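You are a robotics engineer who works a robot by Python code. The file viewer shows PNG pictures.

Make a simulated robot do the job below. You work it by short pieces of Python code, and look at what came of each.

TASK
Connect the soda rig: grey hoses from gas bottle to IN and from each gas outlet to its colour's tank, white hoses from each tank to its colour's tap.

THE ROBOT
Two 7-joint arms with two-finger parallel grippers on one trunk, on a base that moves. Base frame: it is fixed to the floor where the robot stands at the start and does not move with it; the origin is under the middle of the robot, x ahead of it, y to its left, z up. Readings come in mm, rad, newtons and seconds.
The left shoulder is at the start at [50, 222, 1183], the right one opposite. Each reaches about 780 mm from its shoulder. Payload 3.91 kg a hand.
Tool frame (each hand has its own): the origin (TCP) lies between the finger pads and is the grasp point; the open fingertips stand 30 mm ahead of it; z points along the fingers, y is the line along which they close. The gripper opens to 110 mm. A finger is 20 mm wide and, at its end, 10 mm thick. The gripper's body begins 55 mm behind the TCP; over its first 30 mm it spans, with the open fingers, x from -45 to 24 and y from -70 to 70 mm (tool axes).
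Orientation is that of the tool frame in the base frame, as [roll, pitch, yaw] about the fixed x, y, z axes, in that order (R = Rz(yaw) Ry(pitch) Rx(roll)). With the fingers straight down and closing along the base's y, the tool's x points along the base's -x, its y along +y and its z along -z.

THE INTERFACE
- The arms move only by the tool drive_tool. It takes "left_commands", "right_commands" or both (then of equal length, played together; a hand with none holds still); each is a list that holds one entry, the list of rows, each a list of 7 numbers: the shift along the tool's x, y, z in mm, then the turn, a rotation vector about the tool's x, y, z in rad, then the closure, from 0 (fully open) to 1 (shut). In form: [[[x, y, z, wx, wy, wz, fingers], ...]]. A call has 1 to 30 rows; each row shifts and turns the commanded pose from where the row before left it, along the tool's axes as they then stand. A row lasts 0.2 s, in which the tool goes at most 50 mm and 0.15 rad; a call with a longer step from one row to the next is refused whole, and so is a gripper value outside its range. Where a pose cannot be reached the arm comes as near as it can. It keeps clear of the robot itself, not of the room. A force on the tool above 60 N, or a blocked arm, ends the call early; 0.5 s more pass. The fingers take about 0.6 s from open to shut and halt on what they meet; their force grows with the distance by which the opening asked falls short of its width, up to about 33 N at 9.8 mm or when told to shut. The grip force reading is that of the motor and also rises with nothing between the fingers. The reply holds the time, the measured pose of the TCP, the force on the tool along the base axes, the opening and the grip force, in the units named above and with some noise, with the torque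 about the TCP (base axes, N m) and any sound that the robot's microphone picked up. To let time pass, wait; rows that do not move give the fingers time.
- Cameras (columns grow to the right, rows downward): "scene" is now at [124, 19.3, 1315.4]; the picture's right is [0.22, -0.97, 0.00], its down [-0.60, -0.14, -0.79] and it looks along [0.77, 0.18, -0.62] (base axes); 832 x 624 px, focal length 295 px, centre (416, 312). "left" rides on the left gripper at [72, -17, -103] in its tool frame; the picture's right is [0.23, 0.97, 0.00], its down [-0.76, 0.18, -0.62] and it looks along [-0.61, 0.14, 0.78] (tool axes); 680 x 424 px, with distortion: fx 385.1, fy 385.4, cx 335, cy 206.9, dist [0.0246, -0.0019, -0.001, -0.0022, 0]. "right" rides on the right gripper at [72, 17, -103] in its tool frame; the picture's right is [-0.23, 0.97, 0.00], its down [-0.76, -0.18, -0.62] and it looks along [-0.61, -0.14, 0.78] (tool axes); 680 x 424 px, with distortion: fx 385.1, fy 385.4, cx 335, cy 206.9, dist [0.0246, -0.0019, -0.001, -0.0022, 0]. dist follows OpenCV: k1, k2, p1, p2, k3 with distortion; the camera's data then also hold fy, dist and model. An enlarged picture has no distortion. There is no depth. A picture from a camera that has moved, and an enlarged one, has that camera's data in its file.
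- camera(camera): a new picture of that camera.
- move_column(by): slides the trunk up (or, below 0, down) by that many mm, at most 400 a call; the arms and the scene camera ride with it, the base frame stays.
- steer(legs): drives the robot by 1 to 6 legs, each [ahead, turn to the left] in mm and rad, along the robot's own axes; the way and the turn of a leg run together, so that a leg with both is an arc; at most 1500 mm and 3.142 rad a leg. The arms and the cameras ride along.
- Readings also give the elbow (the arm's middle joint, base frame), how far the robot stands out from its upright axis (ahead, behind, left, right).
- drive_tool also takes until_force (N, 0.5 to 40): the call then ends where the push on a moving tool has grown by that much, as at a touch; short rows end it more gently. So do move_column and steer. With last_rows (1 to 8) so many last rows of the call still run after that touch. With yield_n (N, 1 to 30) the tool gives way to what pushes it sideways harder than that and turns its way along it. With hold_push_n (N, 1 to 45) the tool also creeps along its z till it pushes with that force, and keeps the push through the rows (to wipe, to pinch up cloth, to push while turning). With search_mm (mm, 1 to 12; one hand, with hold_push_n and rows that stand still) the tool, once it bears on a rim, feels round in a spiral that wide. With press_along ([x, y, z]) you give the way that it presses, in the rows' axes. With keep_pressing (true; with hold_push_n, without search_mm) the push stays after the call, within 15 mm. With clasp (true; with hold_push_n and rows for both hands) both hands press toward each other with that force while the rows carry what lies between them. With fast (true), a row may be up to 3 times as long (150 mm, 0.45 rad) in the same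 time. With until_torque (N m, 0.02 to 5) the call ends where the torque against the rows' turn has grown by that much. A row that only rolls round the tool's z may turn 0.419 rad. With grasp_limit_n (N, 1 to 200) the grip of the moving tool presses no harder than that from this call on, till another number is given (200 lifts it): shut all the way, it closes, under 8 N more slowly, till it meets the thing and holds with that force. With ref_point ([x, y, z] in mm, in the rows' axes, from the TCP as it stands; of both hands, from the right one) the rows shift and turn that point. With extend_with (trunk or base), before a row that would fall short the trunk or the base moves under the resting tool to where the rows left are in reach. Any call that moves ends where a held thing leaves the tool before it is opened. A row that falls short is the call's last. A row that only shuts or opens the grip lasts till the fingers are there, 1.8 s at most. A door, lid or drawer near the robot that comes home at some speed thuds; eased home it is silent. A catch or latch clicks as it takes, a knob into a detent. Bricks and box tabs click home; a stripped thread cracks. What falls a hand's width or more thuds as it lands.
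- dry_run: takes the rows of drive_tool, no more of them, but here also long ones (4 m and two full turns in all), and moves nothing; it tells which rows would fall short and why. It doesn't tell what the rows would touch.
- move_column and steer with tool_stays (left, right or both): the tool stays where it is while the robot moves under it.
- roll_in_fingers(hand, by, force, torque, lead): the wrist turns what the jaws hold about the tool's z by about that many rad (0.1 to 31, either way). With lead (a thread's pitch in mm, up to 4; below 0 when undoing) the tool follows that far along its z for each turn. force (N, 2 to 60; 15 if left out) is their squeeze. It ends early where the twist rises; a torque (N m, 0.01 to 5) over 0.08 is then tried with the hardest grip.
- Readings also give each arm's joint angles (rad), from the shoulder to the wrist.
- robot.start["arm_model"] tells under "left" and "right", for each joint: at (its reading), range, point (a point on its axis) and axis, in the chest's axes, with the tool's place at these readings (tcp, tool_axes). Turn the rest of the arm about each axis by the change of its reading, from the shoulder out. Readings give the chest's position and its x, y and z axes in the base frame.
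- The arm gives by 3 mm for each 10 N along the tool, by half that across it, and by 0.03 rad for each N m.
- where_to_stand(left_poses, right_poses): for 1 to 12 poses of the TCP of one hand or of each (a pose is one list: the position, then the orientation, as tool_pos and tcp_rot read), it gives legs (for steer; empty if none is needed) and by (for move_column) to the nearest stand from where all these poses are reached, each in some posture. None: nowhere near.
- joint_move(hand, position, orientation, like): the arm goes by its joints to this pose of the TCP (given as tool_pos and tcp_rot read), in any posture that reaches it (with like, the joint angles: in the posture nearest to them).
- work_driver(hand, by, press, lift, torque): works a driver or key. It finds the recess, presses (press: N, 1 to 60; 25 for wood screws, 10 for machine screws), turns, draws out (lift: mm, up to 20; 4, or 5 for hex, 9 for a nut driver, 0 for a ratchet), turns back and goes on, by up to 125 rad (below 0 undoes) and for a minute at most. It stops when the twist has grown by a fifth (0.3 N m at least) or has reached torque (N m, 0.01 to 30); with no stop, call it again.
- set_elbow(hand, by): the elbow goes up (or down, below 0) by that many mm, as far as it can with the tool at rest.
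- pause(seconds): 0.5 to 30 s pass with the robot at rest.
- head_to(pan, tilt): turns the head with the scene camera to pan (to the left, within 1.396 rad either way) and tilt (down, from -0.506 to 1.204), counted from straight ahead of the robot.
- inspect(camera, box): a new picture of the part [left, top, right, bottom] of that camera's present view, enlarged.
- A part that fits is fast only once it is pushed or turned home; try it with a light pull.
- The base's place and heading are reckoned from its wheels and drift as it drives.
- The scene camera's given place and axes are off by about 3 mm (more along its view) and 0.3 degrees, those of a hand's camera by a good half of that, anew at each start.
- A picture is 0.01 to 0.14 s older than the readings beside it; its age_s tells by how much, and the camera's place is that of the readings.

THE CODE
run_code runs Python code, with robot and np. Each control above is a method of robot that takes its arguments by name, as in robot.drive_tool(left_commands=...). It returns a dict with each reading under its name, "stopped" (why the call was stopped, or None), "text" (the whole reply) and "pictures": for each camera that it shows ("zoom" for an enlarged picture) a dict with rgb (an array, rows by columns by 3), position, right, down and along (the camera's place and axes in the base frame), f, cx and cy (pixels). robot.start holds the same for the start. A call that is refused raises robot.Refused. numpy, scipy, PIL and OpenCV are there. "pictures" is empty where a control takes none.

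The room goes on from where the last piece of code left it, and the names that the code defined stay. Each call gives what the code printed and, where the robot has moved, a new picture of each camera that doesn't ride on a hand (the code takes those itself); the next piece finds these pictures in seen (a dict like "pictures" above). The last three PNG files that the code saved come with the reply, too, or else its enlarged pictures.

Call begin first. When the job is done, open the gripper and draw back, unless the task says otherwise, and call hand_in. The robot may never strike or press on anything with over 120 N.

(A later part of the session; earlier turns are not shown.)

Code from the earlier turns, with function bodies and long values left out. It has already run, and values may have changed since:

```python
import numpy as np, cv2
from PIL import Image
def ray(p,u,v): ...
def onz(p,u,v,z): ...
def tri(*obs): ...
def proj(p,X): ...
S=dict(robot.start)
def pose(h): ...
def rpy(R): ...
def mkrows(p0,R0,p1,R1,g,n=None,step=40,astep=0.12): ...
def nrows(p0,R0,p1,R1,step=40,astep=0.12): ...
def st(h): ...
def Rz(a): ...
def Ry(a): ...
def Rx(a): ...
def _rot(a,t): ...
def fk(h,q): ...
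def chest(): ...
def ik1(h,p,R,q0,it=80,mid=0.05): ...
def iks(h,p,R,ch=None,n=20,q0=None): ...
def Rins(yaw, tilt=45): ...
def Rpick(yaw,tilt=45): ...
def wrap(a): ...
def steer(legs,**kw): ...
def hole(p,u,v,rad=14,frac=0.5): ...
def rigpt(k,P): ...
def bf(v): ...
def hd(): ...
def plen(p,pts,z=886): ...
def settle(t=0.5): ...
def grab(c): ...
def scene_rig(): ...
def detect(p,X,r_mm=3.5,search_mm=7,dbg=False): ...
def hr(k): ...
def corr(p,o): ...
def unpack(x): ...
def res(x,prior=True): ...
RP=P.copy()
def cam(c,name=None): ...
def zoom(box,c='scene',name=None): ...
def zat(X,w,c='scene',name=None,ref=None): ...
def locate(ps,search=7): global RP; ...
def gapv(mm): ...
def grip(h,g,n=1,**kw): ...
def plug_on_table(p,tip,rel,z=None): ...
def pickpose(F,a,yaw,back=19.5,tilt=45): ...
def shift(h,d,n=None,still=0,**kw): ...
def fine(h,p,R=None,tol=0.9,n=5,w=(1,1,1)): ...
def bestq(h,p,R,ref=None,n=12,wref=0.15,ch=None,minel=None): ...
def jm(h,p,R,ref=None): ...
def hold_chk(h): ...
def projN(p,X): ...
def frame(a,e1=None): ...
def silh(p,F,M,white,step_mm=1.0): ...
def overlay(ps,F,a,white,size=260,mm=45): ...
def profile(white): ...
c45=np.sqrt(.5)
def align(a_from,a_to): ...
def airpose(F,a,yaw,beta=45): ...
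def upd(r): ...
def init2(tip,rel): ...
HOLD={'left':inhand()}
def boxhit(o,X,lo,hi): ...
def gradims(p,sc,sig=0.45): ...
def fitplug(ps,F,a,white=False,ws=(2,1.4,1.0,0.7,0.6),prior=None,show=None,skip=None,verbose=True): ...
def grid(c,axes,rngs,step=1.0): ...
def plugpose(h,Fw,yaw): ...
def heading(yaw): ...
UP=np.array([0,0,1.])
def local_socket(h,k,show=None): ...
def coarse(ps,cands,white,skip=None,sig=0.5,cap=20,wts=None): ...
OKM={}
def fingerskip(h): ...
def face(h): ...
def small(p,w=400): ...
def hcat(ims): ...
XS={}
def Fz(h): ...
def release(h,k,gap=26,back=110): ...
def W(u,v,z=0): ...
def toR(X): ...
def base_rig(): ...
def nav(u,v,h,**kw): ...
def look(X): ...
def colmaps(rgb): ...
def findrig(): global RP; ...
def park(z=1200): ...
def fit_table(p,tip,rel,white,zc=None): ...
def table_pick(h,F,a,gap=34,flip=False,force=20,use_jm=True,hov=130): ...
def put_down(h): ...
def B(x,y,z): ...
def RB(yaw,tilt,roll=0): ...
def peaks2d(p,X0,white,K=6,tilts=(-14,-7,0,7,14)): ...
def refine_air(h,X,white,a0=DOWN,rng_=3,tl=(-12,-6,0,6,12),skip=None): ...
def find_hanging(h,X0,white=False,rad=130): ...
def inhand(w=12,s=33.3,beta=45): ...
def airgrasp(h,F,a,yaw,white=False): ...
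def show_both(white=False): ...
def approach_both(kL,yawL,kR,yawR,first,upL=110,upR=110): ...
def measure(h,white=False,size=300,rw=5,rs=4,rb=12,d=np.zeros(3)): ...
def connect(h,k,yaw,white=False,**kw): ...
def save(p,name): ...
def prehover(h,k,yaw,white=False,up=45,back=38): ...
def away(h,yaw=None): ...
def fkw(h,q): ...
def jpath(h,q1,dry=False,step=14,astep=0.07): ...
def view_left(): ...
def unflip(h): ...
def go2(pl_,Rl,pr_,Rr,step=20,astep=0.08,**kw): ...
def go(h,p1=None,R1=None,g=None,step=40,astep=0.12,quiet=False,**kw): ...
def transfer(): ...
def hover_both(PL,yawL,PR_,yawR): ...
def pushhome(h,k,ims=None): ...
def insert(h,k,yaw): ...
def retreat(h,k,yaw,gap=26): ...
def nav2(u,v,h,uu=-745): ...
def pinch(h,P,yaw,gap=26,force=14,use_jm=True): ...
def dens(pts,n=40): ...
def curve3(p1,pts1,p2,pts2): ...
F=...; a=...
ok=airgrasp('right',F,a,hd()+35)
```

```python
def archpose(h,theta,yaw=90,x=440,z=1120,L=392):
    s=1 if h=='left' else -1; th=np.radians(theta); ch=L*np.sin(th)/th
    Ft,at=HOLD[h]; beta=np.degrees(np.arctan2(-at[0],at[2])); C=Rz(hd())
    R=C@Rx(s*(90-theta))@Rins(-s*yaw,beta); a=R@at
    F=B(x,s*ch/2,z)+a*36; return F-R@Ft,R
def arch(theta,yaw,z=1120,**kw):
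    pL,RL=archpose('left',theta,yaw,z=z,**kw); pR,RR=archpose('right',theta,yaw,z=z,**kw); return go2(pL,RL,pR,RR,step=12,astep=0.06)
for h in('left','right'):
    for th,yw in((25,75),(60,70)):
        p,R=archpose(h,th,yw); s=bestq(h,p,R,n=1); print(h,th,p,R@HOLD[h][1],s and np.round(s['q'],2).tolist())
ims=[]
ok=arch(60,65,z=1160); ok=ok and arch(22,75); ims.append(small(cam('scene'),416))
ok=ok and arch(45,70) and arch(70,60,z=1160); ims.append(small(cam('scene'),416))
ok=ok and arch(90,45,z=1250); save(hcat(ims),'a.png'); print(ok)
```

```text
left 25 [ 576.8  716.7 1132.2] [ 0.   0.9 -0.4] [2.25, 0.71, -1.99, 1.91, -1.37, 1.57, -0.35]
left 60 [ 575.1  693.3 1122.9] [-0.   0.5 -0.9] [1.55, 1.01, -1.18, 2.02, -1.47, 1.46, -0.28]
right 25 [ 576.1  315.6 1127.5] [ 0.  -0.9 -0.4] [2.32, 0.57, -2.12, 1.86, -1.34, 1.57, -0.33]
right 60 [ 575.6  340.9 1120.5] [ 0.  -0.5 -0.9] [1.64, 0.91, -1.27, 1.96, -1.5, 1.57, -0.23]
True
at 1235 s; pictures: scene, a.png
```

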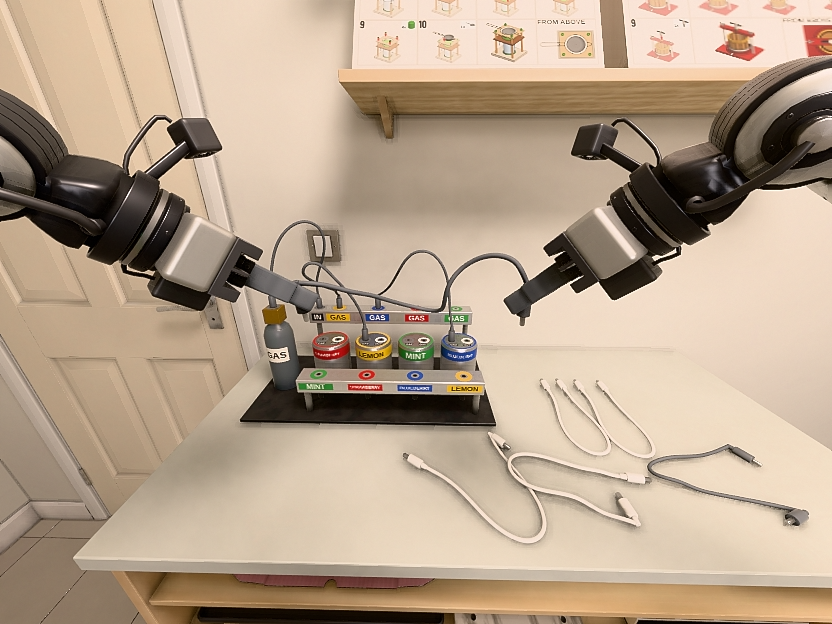

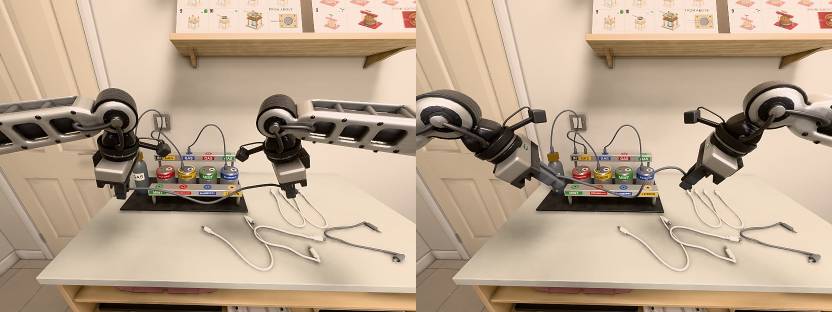

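```python
ims=[]
ok=arch(90,-10,z=1220,x=470); ims.append(small(zat(B(480,0,1250),560),500))
ok=ok and arch(45,-10,z=1200,x=470) and arch(95,-10,z=1220,x=470); ims.append(small(zat(B(480,0,1250),560),500)); print(ok)
save(hcat(ims),'a.png')
```

```text
True
at 1246 s; pictures: scene, a.png
```

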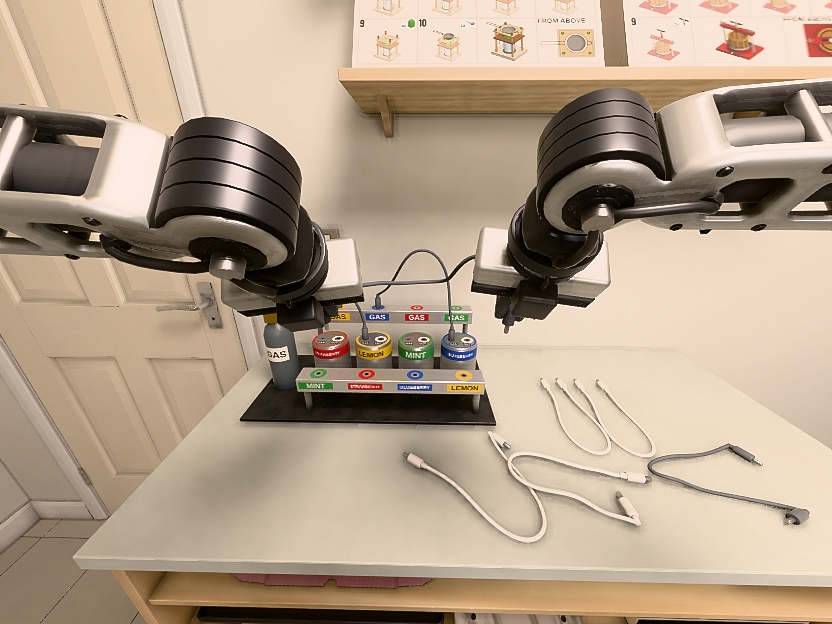

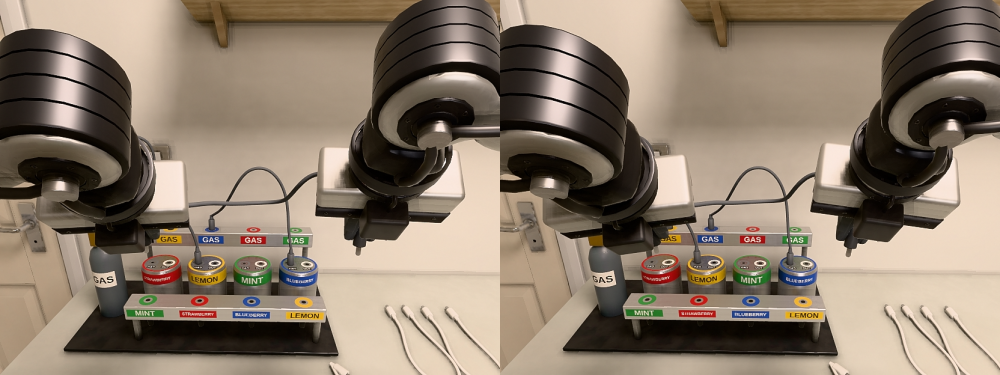

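```python
ok=arch(90,10,z=1270,x=420)
nav2(-662,10,12); findrig(); print(np.array(base_rig()))
yawL=RP[3]+8; yawR=RP[3]+8
print(hover_both(W(-190,190,1260),yawL,W(-110,-70,1130),yawR))
look(W(0,0,1120)); save(hcat([small(zat(W(0,30,1140),560),600),cam('right')['rgb']]),'a.png')
```

```text
base [136.7, 577.0, 0.236] chest [136.7, 575.0, 1184.8]
in rig frame [-744.9  -10.    15.7]
base [218.5, 594.2, 0.239] chest [220.3, 595.3, 1183.4]
coarse rig [884.4 554.7   1.8  -2.1] score 5.8
rig [883.08, 553.3, 1.89, -2.38] 15 rms 0.04
[-664.1   14.4   16.1]
True
at 1270 s; pictures: scene, a.png
```

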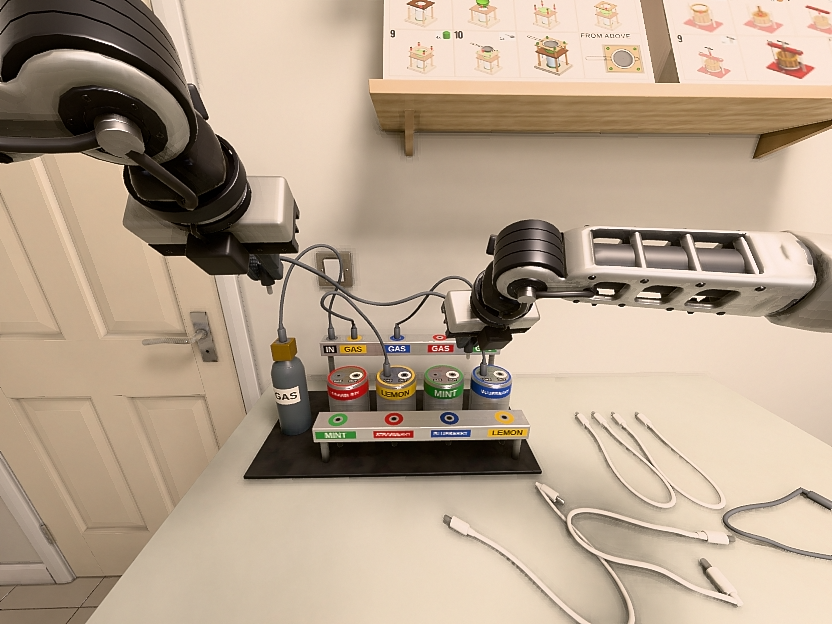

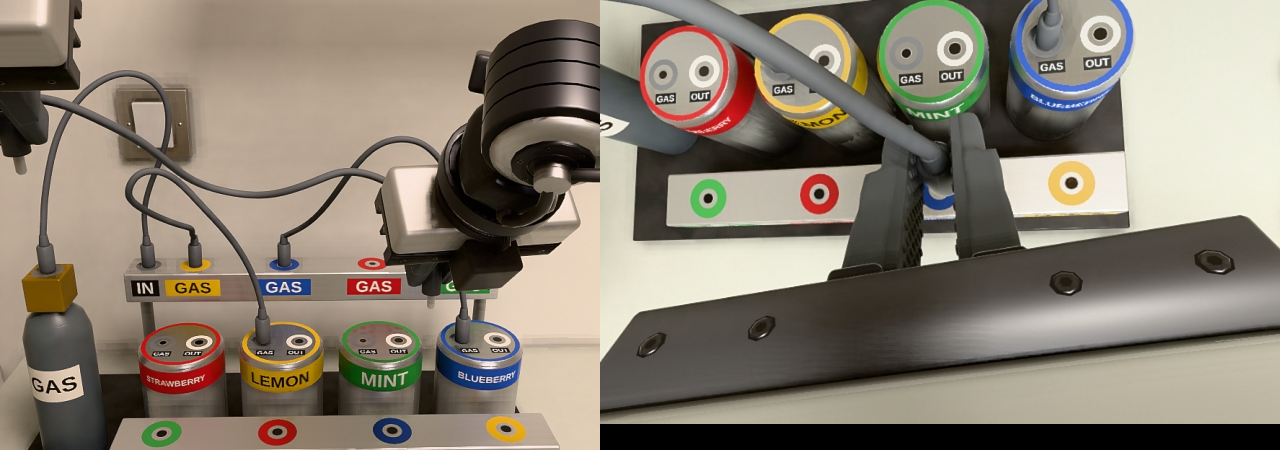

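```python
def hover_both(PL,yawL,PR_,yawR,**kw):
    pL,RL=plugpose('left',PL,yawL); pR,RR=plugpose('right',PR_,yawR); return go2(pL,RL,pR,RR,**kw)
print(hover_both(W(-110,170,1250),yawL,W(-20,-55,1100),yawR,step=10,until_force=5))
print(hover_both(W(-70,160,1245),yawL,W(55,-55,1098),yawR,step=8,until_force=5))
look(rigpt('Mr',RP)+UP*50); st('right')
print(prehover('right','Mr',yawR))
save(small(zat(W(40,0,1140),480),600),'a.png')
```

```text
True
True
right p [ 925.8  495.  1124.8] z [0.69, 0.07, -0.72] x [0.72, 0.06, 0.7] F [-0.1, -0.4, -0.2] gap 12.5 gf 32.8 q [1.91, 0.67, -1.87, 1.32, -1.88, 1.03, 0.92]
socket offsets {'Mr': [-0.0, -1.8], 'Mg': [0.1, -0.7], 'Gr': [-0.1, -1.7], 'Or': [0.1, -1.9]} -> [-0.  -1.7  0. ]
right in hand [-16.1   1.7  28.2] beta 46.3 ay 0.011 w 8.9 clear 3.1 score 0.44 [1.0, 0.89] 
True
at 1289 s; pictures: scene, l.png, a.png
```

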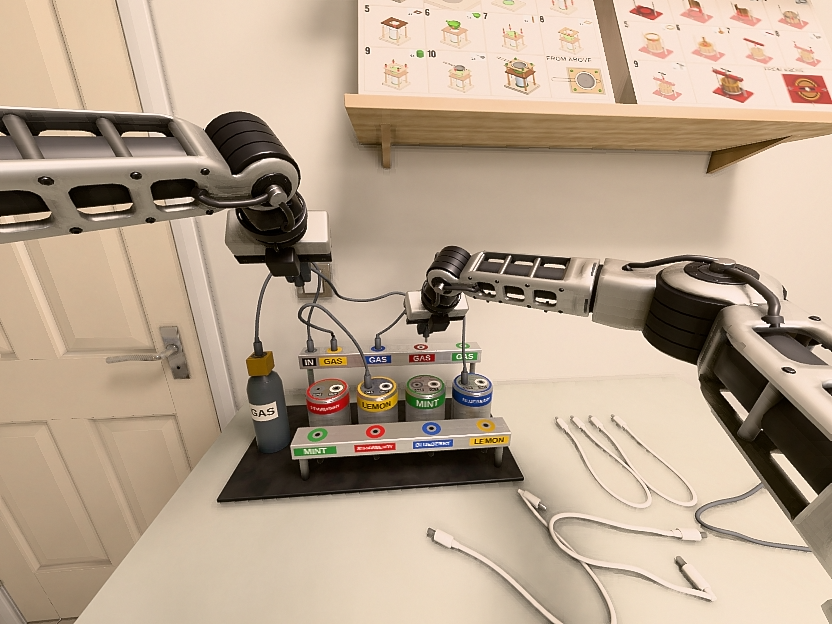

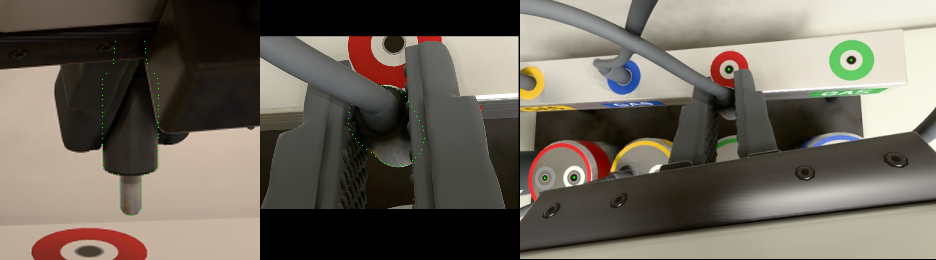

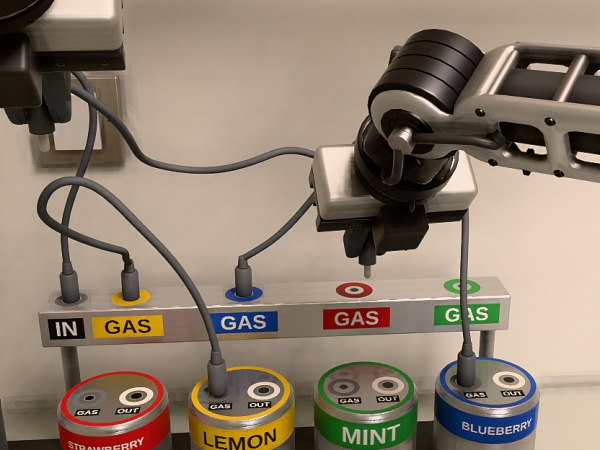

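```python
ok=insert('right','Mr',yawR)
def retreat2(h,yaw,gap=26,up=25,back=170):
    grip(h,gapv(gap),3); p0,R0=pose(h)
    r=shift(h,-R0[:,2]*up*1.41,n=7,until_force=5)
    if not r['stopped']: r=shift(h,-heading(yaw)*back+UP*15,n=18,until_force=5)
    return not r['stopped']
if ok: ok=retreat2('right',yawR); print(ok)
save(small(zat(W(40,20,1140),560),700),'b.png')
```

```text
hover [ 0.3  0.3 17.9] [-0.9, 0.7, -1.0]
STOPPED: stopped in row 11 (right hand): the force on the tool changed by as much as was asked; the commanded pose now lies on the row's line, as far along as the tool g
entered [-0.7 -0.9 11.7] [-1.1, -1.0, 0.1]
not in the hole yet
at 1297 s; pictures: scene, a.png, b.png
```

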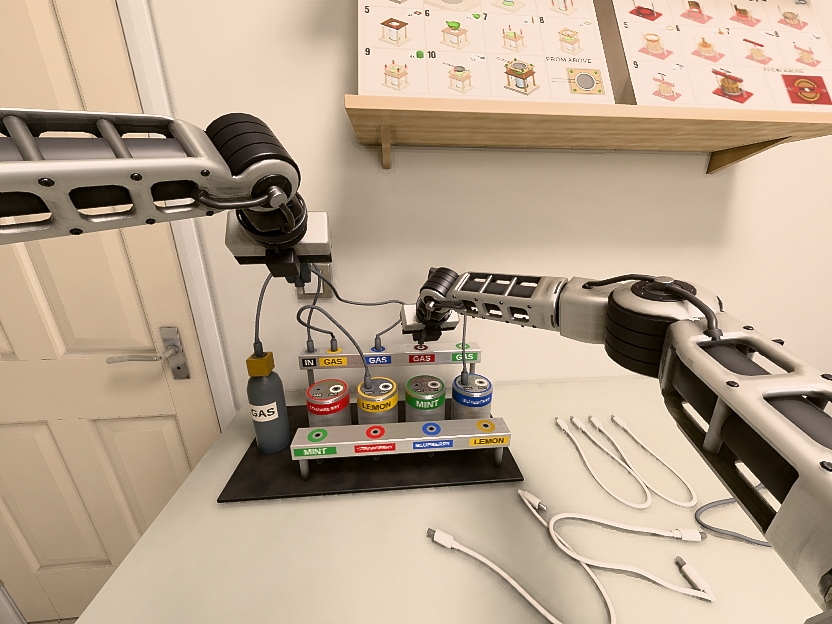

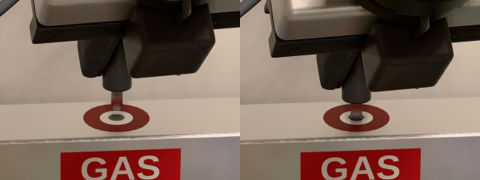

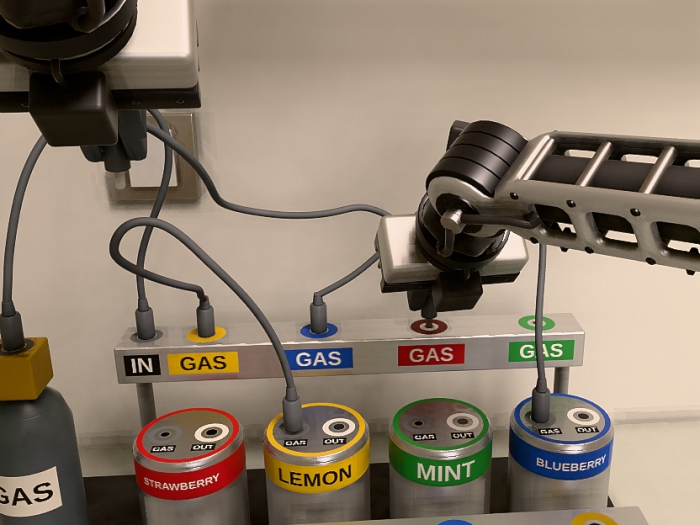

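```python
r=shift('right',[0,0,-6],n=6,still=2); print(face('right')-XS['Mr'],S['right_ft_force'])
if (face('right')-XS['Mr'])[2]<10.8:
    ok=pushhome('right','Mr')
    if ok: ok=retreat2('right',yawR); print(ok)
save(small(zat(W(40,20,1140),560),700),'b.png')
```

```text
[-0.5  1.3  7.3] [-3.6, -2.6, 4.0]
  > heard: snap
['push z1.5 F9', 'pull z1.4 F0.5', 'pull z1.3 F-1.7', 'pull z2.5 F-9.4'] Mr SEATED
True
at 1317 s; pictures: scene, a.png, b.png
```

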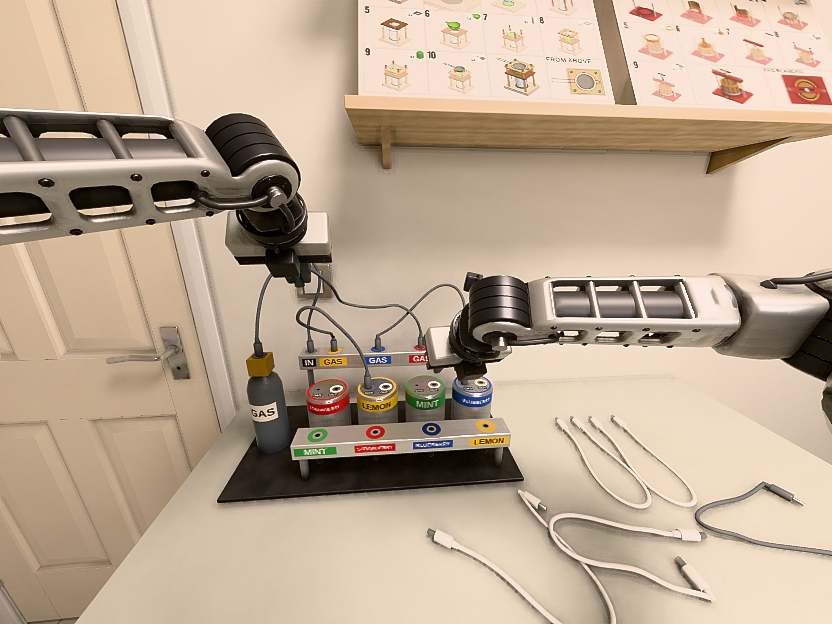

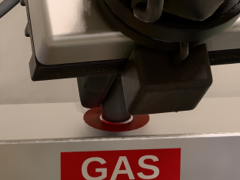

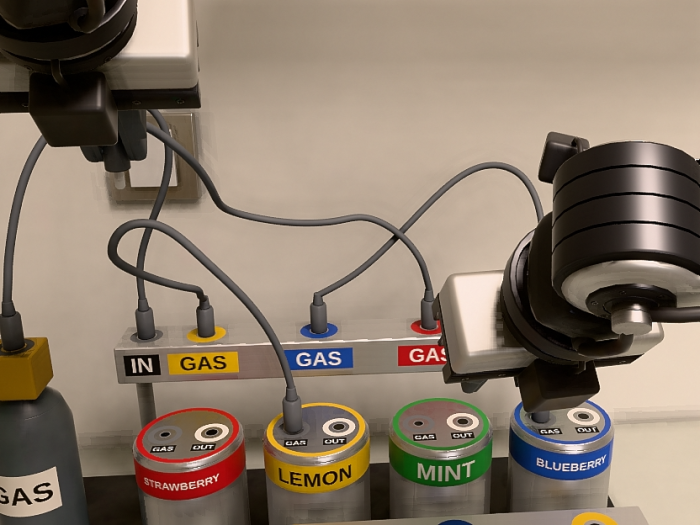

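```python
shift('right',-heading(yawR)*60+UP*50,until_force=5); away('right')
def goplug(h,P,yaw,**kw):
    p,R=plugpose(h,P,yaw); kw.setdefault('step',10); kw.setdefault('astep',0.06); kw.setdefault('until_force',5); return not go(h,p,R,quiet=True,**kw)['stopped']
ok=goplug('left',W(-85,162,1170),yawL) and goplug('left',W(-65,162,1075),yawL)
look(rigpt('Gr',RP)+UP*70)
if ok: print(prehover('left','Gr',yawL))
save(small(zat(W(20,80,1110),480),600),'a.png')
```

```text
socket offsets {'Gr': [-1.0, -1.2], 'Oy': [-1.2, 0.6], 'Gg': [-1.3, 1.5]} -> [-1.  -1.1  0. ]
left in hand [-14.7   0.4  32.7] beta 52.4 ay -0.002 w 14.4 clear 5.4 score 0.22 [0.92] BAD
False
at 1334 s; pictures: scene, l.png, a.png
```

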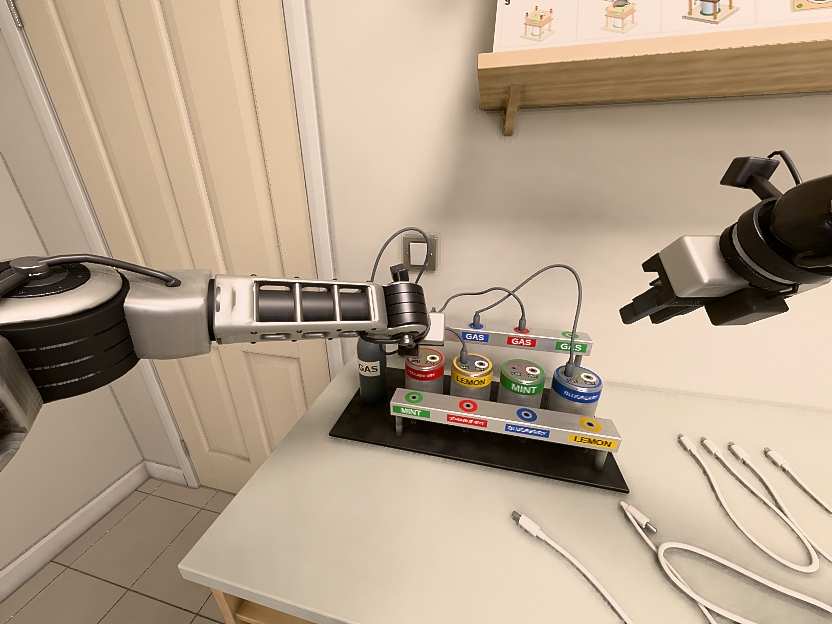

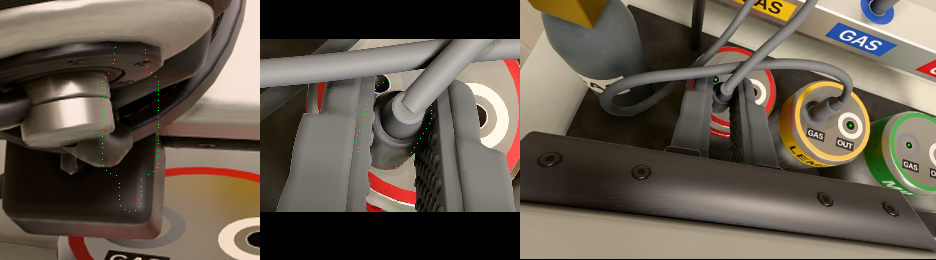

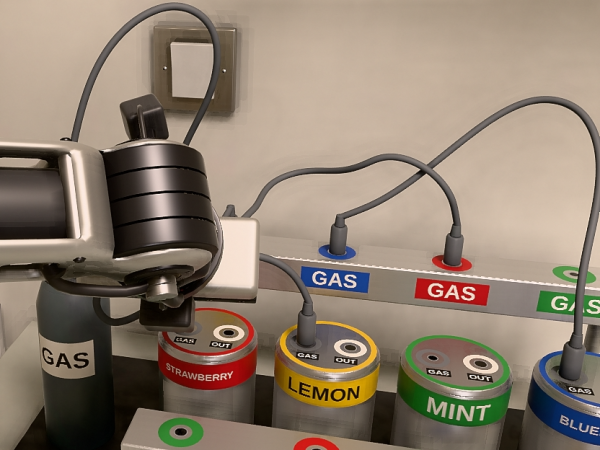

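```python
pl=cam('left'); zl=zoom([120,0,560,275],'left',name='l.png')
go('right',W(-170,-20,1110),Rins(RP[3]+55,100),g=0.0,quiet=True); settle()
pr=cam('right','r.png')
```

```text
at 1339 s; pictures: scene, l.png, r.png
```

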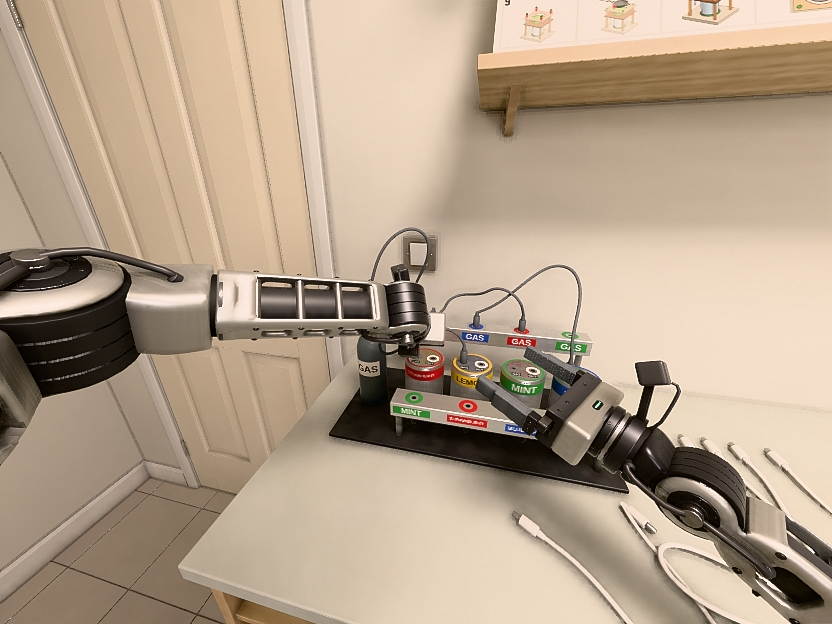

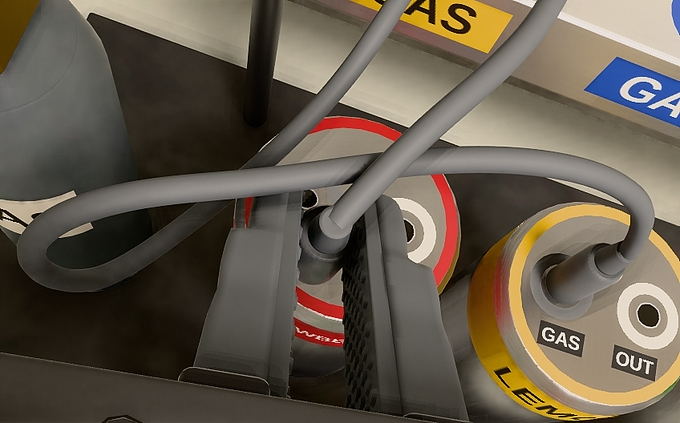

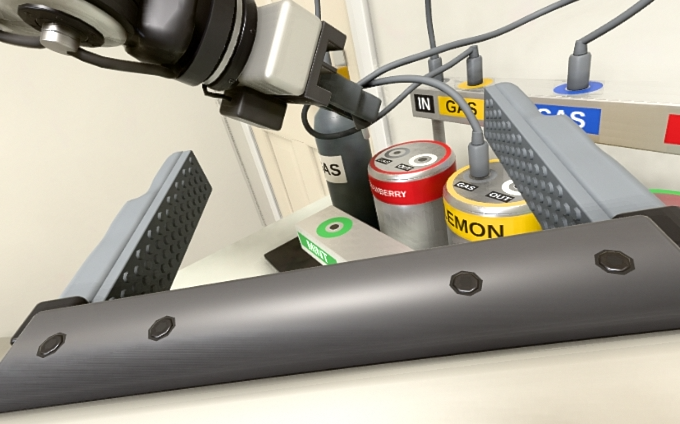

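```python
C2={'c':'scene'}
def measure(h,white=False,size=300,rw=5,rs=4,rb=12,d=np.zeros(3)):
    settle(); p,R=pose(h); Ft,at=HOLD[h]; pt=p-d; F=pt+R@Ft;a=R@at; b0=np.degrees(np.arctan2(-at[0],at[2]))
    z=zat(F-a*10,90,C2['c']); zl=zat(F+d-a*10,70,h); zl['position']=zl['position']-d; sk0=fingerskip(h); cands=[]
    def sk(q,X): return sk0({'position':q['position']+d},X+d)
    for b in np.arange(b0-rb,b0+rb+.1,3):
        at_=inhand(beta=b)[1]; cands.append((R@at_,grid(pt+R@((Ft-at*15+at_*15)*[1,0,1]),[R@[c45,0,c45],a,R[:,1]],[rw,rs,2.0])))
    F,a,s=coarse([z,zl],cands,white,sk,wts=[2,1],cap=20 if not white else 10)
    def prior(F,a): return [(R.T@(F-pt))[1]/1.0,(R.T@a)[1]/0.015,(np.degrees(np.arctan2(-(R.T@a)[0],(R.T@a)[2]))-b0)/4]
    F,a,inl=fitplug([z,zl],F,a,white,ws=(1.2,0.8,0.6),prior=prior,skip=sk,verbose=False)
    Ft=R.T@(F-pt);at=R.T@a; OKM[h]=len(inl)==2 and inl[0]>0.6 and inl[1]>0.45
    print(h,'in hand',Ft,'beta %.1f'%np.degrees(np.arctan2(-at[0],at[2])),'ay %.3f'%at[1],'w %.1f clear %.1f'%((Ft-at*13)@[c45,0,c45],(Ft-[-10,0,30])@at),'score %.2f'%s,np.round(inl,2).tolist(),'' if OKM[h] else 'BAD')
    if OKM[h]: HOLD[h]=(Ft,at)
    return overlay([z,zl],F,a,white,size=size,mm=35)
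def insert(h,k,yaw):
    X=XS[k]; ims=[]
    p,R=plugpose(h,X+UP*27,yaw); r=go(h,p,R,step=8,quiet=True,until_force=5)
    if r['stopped']: return False
    p,R=plugpose(h,X+UP*19.5,yaw); fine(h,p,R,tol=0.7,w=(1,1,0.3)); print('hover',face(h)-X,S[h+'_ft_force'])
    ims.append(small(zat(X+UP*15,70,C2['c']),240))
    r=shift(h,[0,0,-14],n=14,until_force=6); d=face(h)-X; print('entered',d,S[h+'_ft_force'])
    if 10.8<d[2]<13: r=shift(h,[0,0,-6],n=6,still=2); d=face(h)-X; print('entered',d,S[h+'_ft_force'])
    ims.append(small(zat(X+UP*15,70,C2['c']),240)); save(hcat(ims),'a.png')
    if d[2]>10.8: print('not in the hole yet'); return False
    return pushhome(h,k,ims)
go('right',W(-150,-10,1060),Rins(RP[3]+62,105),quiet=True)
HOLD['left']=(np.array([-14.2,0,32.5]),inhand(beta=52.5)[1]); C2['c']='right'
XS['Gr']=local_socket('left','Gr'); save(measure('left',d=XS['Gr']-rigpt('Gr',RP)),'a.png')
```

```text
socket offsets {'Gr': [-1.3, -1.3], 'Oy': [-1.2, 0.1], 'Gg': [-1.1, 0.8]} -> [-1.3 -1.2  0. ]
left in hand [-14.3   0.6  32.4] beta 45.5 ay -0.009 w 12.9 clear 4.7 score 0.43 [0.91, 0.78]
at 1341 s; pictures: scene, a.png
```

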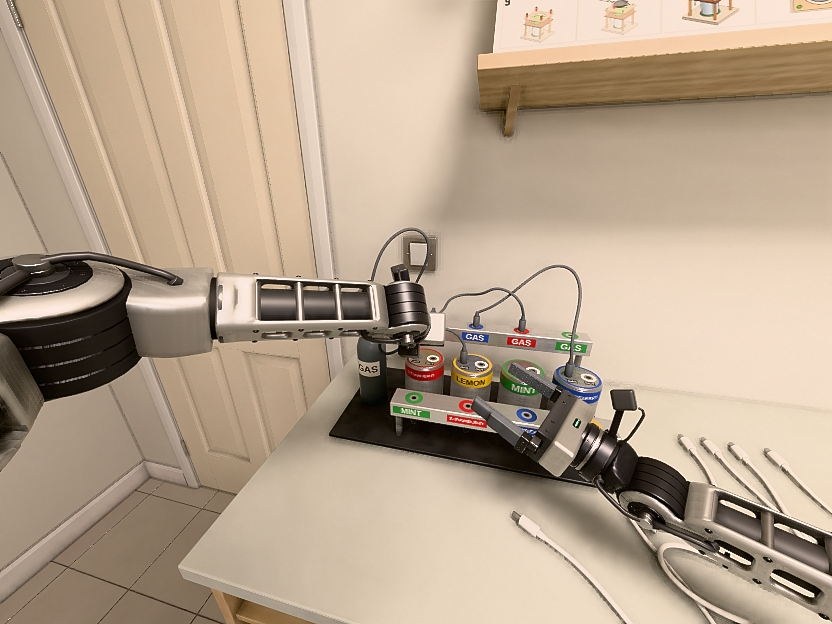

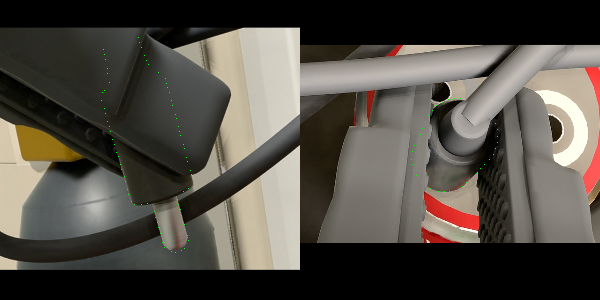

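```python
ok=insert('left','Gr',yawL)
save(hcat([cam('left')['rgb'][0:300,100:560],cam('right')['rgb'][0:300,150:610]]),'b.png')
```

```text
hover [ 0.2  0.1 20.4] [0.5, -0.4, -0.1]
entered [ 0.8 -0.4  9.1] [-1.1, 2.6, 2.0]
  > heard: snap
['push z4.1 F13', 'push z1.9 F15', 'pull z1.9 F2.9', 'pull z-0.4 F0.0', 'pull z-0.4 F-5.7'] Gr SEATED
at 1358 s; pictures: scene, a.png, b.png
```

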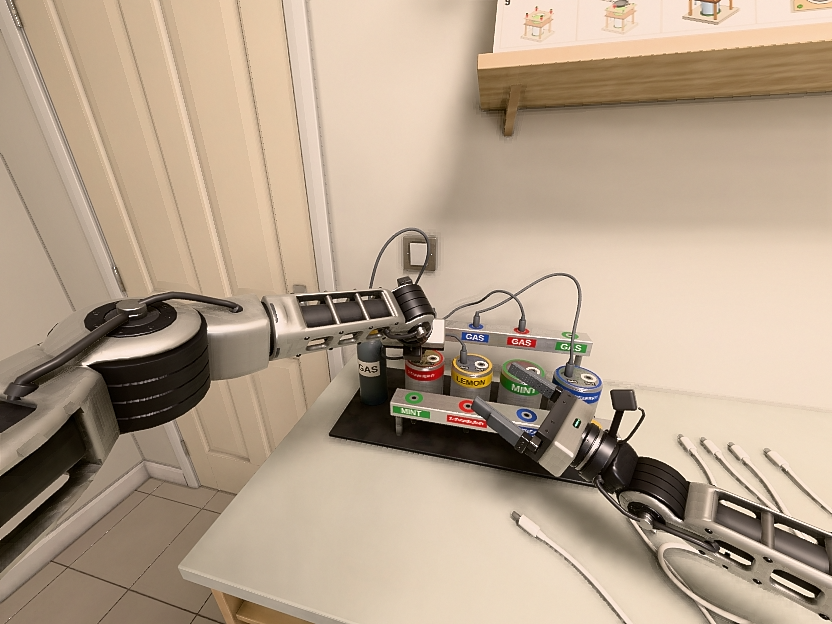

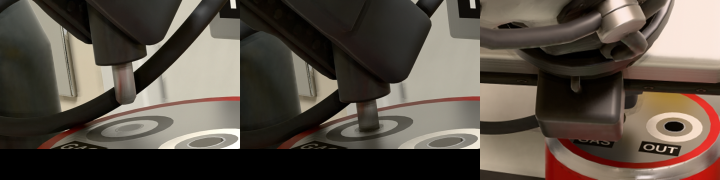

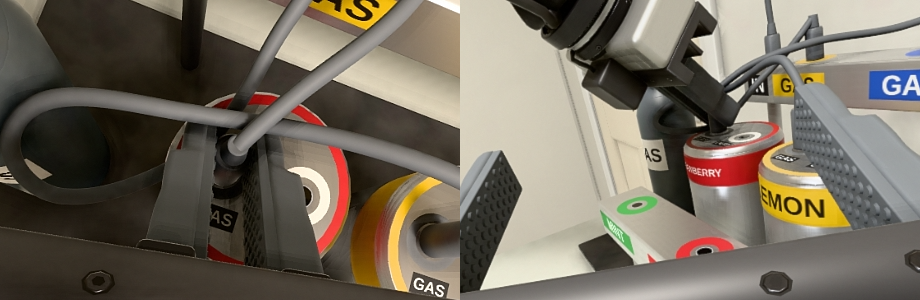

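```python
C2['c']='scene'
ok=retreat2('left',yawL,gap=24,up=18,back=150); print(ok)
if ok:
    shift('left',UP*80-heading(yawL)*30); away('left')
p,R=pose('right'); go('right',W(-230,-120,1130),Rins(RP[3]+50,80),quiet=True); away('right')
look(W(0,0,1060)); save(zat(W(20,40,1080),560),'a.png')
```

```text
True
at 1380 s; pictures: scene, a.png
```

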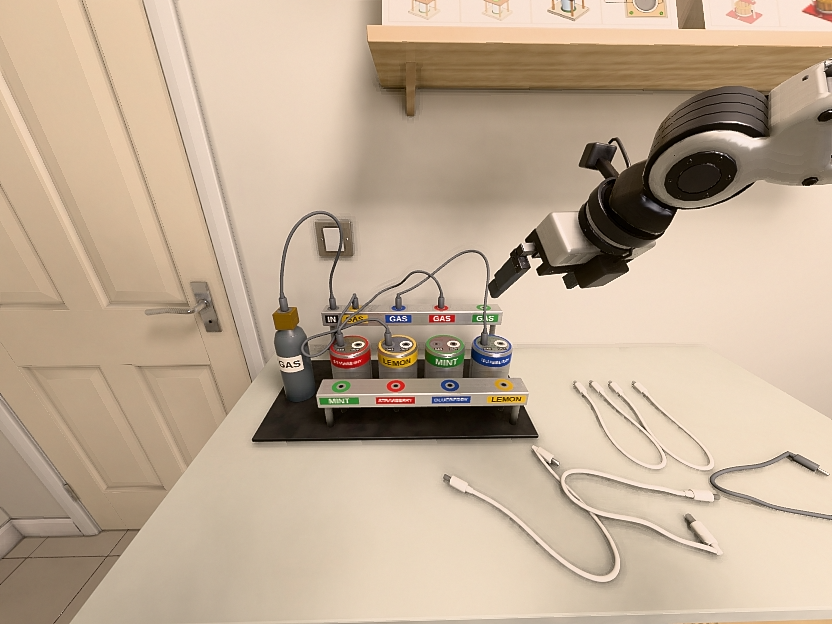

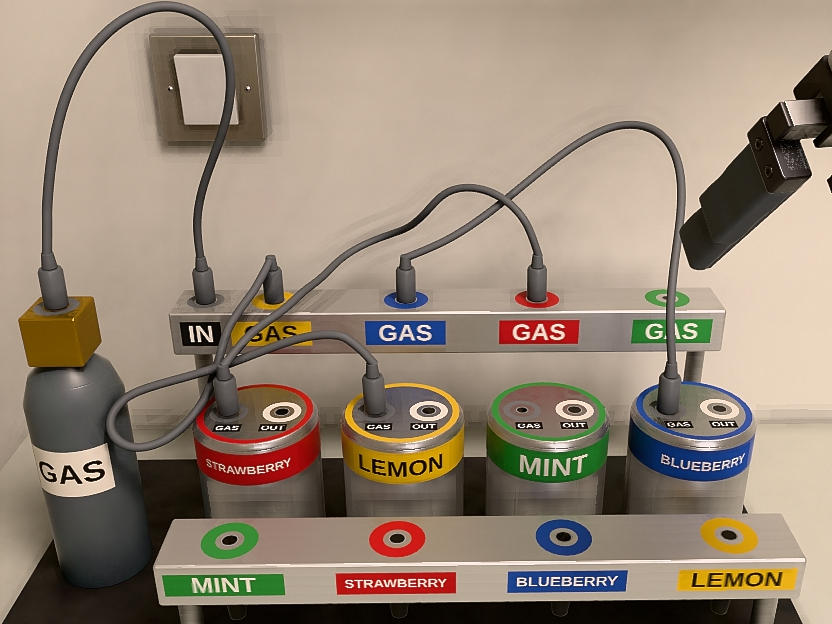

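```python
unflip('right'); unflip('left'); park()
nav2(-735,-440,0); findrig(); look(W(-240,-600,880)); zh=zat(W(-240,-600,885),330,name='a.png'); print(np.array(base_rig()))
```

```text
right p [ 711.9  344.5 1200.4] z [0.69, 0.17, -0.71] x [0.69, 0.16, 0.71] F [-0.3, 0.9, -0.2] gap 110.1 gf 0.0 q [1.05, 1.48, -0.47, 2.18, -1.76, 1.46, 0.66]
base [136.3, 572.5, 0.24] chest [136.6, 575.2, 1187.1]
base [132.0, 155.5, 0.001] chest [132.8, 155.2, 1185.9]
in rig frame [-733.1 -428.9    2.6]
coarse rig [871.1 553.3   1.9  -2.4] score 5.7
rig [870.86, 552.68, 1.65, -2.71] 11 rms 0.17
[-718.5 -432.1    2.9]
at 1403 s; pictures: scene, a.png
```

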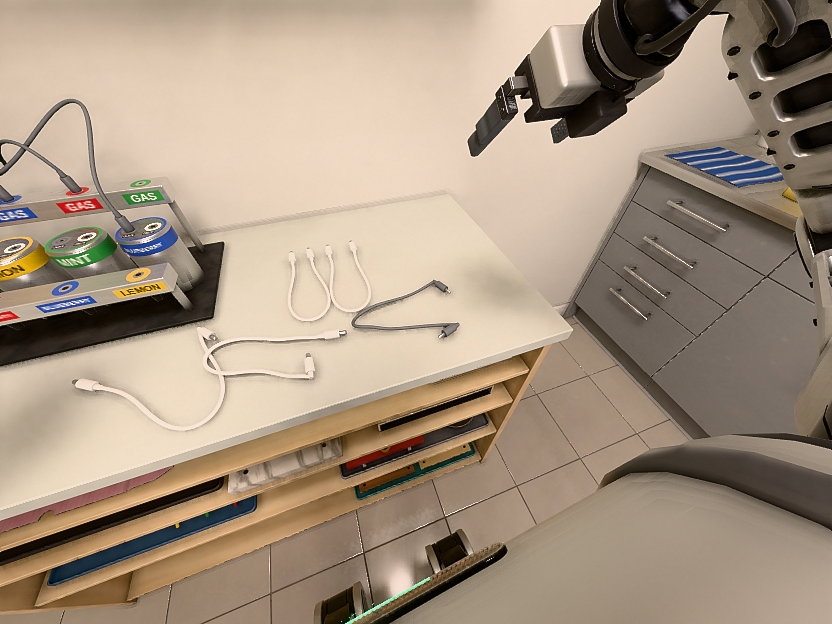

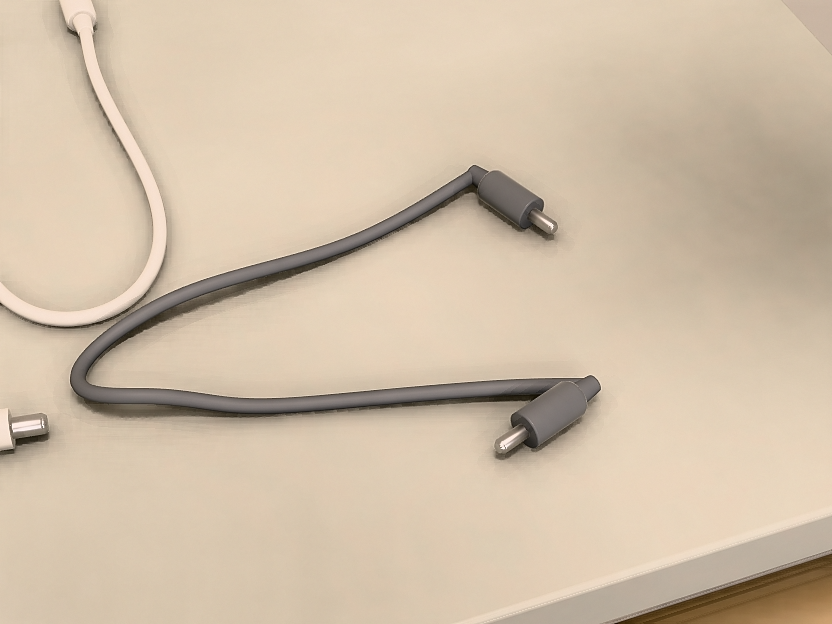

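```python
QHN=np.array([2.0,0.9,-1.25,2.0,-1.55,0.62,0.47]); QHF=QHN+[0,0,0,0,np.pi,-2*0.62,-np.pi]
def lift_hang():
    p,R=pose('right'); go('right',[p[0]+10,p[1],1040],R,step=12,quiet=True)
    q=np.array(S['right_joint angles']); q1=QHF if q[4]>0 else QHN
    xs=np.array([fkw('right',q+(q1-q)*t)[0] for t in np.linspace(0,1,12)]); print('path',xs[::3].tolist().__repr__()[:0],np.round(xs[[3,6,9,11]]).tolist())
    jpath('right',q1)
    if not hold_chk('right'): return False
    go('right',B(430,-60,1390),RB(55,85),step=10,astep=0.06,quiet=True); return hold_chk('right')
F1,a1,ov=fit_table(zh,(554,231),(472,174),False)
ok=table_pick('right',F1,a1); print(ok)
if ok: ok=lift_hang()
if ok:
    view_left(); F,a=find_hanging('left',B(420,-30,990),rad=160)
```

```text
face [ 634.9 -101.4  886.3] yaw -159.3 len 48.3
plug F [ 635.5 -101.6  886.6] a [-0.942, -0.335, 0.027] inl [1.0]
right p [ 646.7  -97.8 1037.4] z [0.0, 0.0, -1.0] x [-0.94, -0.33, -0.0] F [-0.8, -0.2, -0.3] gap 110.1 gf 0.0 q [1.95, 0.72, -2.02, 1.44, 1.88, -1.42, 0.29]
STOPPED: stopped in row 10 (right hand): the force on the tool changed by as much as was asked; the commanded pose now lies on the row's line, as far along as the tool g
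touch at 909.7
right p [648.5 -99.  933.4] z [0.0, -0.0, -1.0] x [-0.94, -0.34, -0.0] F [0.5, -0.9, 0.8] gap 12.9 gf 19.7 q [1.75, 0.71, -2.07, 1.42, 1.77, -1.22, 0.3]
True
path  [[679.0, -25.0, 1111.0], [668.0, 40.0, 1211.0], [617.0, 88.0, 1323.0], [559.0, 107.0, 1393.0]]
right p [ 559.3  107.  1391.4] z [0.56, 0.82, -0.09] x [0.04, 0.09, 1.0] F [0.1, -0.3, -0.4] gap 12.9 gf 19.2 q [2.03, 0.91, -1.29, 2.0, 1.59, -0.6, -2.67]
found [588.1 137.2 989.5] score 1.97
plug F [588.2 137.4 978.3] a [0.005, -0.002, -1.0] inl [0.6, 0.97]
at 1442 s; pictures: scene, a.png
```

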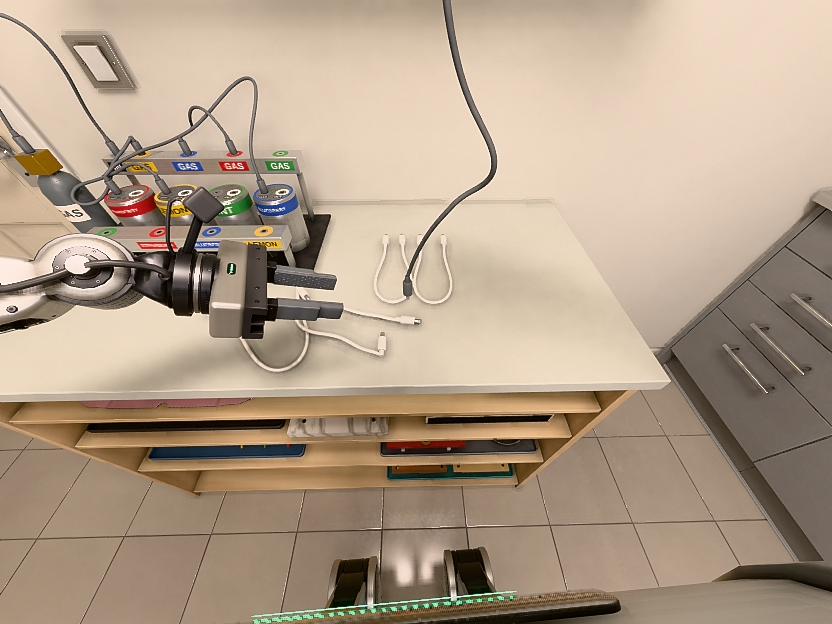

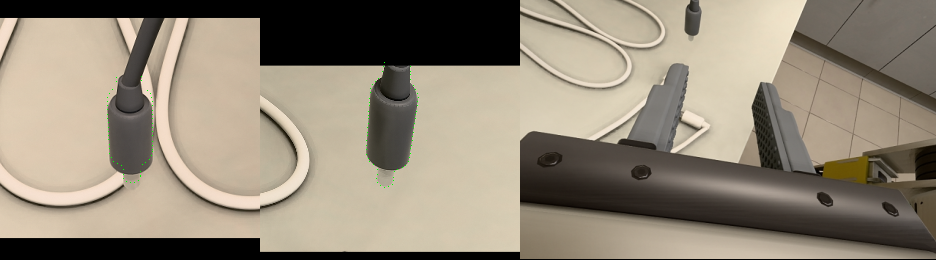

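```python
settle(3); F,a,inl,ov=refine_air('left',F-a*13,False,a,tl=(-4,0,4))
ok=min(inl)>0.5 and airgrasp('left',F,a,hd()-50); print(ok)
if ok:
    ok=transfer()
    if ok: F,a=find_hanging('right',B(460,-10,1010),rad=170)
```

```text
plug F [588.2 137.5 974.8] a [0.005, 0.002, -1.0] inl [0.99, 0.63]
 moved [-0.7  1.5] score 0.96
left p [ 580.7  146.3 1007.7] z [0.46, -0.54, -0.71] x [0.46, -0.54, 0.71] F [0.3, 0.4, -1.1] gap 13.1 gf 32.7 q [1.61, 0.6, -1.76, 2.05, -2.19, 0.8, 0.86]
in hand [-15.6   1.5  30.9]
True
right p [ 551.3 -202.3 1200.2] z [0.7, 0.01, -0.71] x [0.71, 0.0, 0.7] F [0.0, 0.1, 0.1] gap 43.9 gf 0.1 q [1.13, 1.46, -0.52, 2.17, -1.75, 1.48, 0.65]
found [600.2 149.7 999.8] score 1.95
plug F [599.6 151.5 988.2] a [-0.063, 0.176, -0.982] inl [0.98, 0.95]
at 1485 s; pictures: scene, a.png
```

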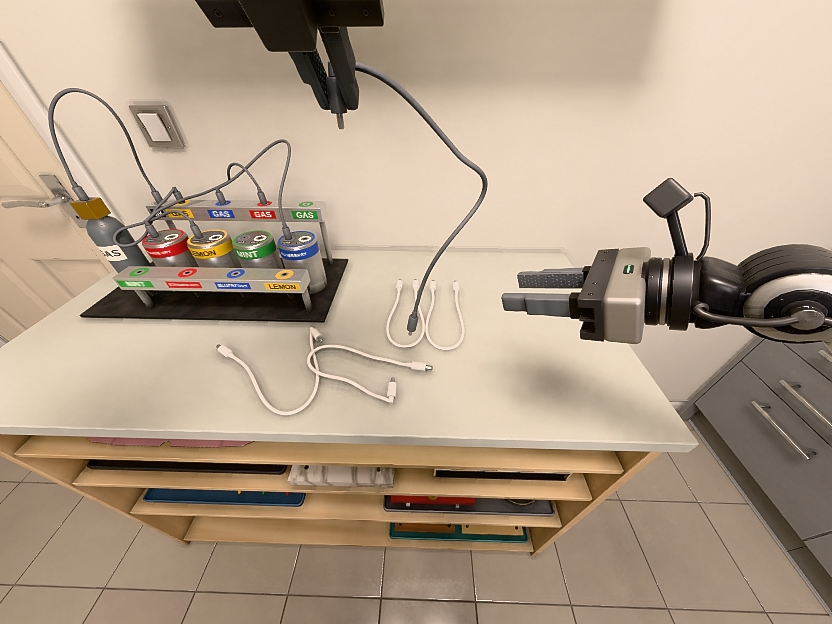

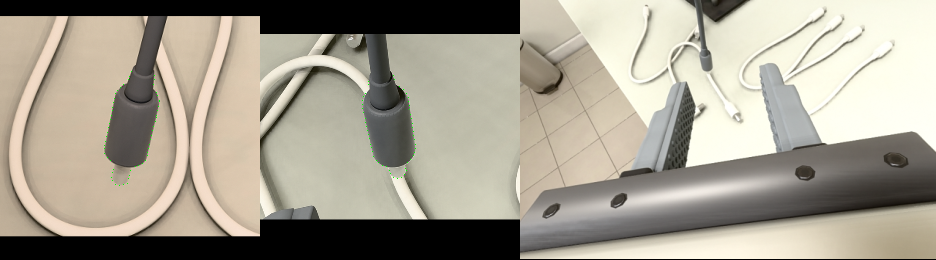

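```python
ok=airgrasp('right',F,a,hd()+15); print(ok)
if ok:
    show_both(); Image.open('a.png').save('b.png')
    nav2(-662,-130,14); findrig(); print(np.array(base_rig()))
```

```text
moved [-2.3  0. ] score 0.84
 moved [ 0.7 -0. ] score 0.86
right p [ 587.7  142.3 1021.9] z [0.64, 0.31, -0.71] x [0.73, 0.06, 0.68] F [0.3, -0.5, -0.4] gap 13.4 gf 33.0 q [0.99, 0.44, -1.08, 2.11, -2.59, 1.52, 1.14]
in hand [-14.9   0.5  33.1]
True
left in hand [-11.5  -1.6  29. ] beta 43.3 ay -0.013 w 12.0 clear 0.4 score 0.43 [1.0, 0.83] 
right in hand [-13.    1.1  32.1] beta 44.8 ay -0.001 w 13.4 clear 3.6 score 0.45 [0.89, 0.64] 
base [105.1, 155.3, 0.002] chest [106.5, 155.1, 1190.3]
base [136.8, 431.9, 0.13] chest [133.7, 434.4, 1187.7]
in rig frame [-730.7 -153.1   10.2]
base [204.4, 444.2, 0.13] chest [207.6, 444.2, 1189.2]
coarse rig [876.9 546.7   1.7  -2.7] score 5.9
rig [877.88, 546.47, 1.83, -3.02] 13 rms 0.09
[-666.9 -137.4   10.5]
at 1521 s; pictures: scene, b.png, a.png
```

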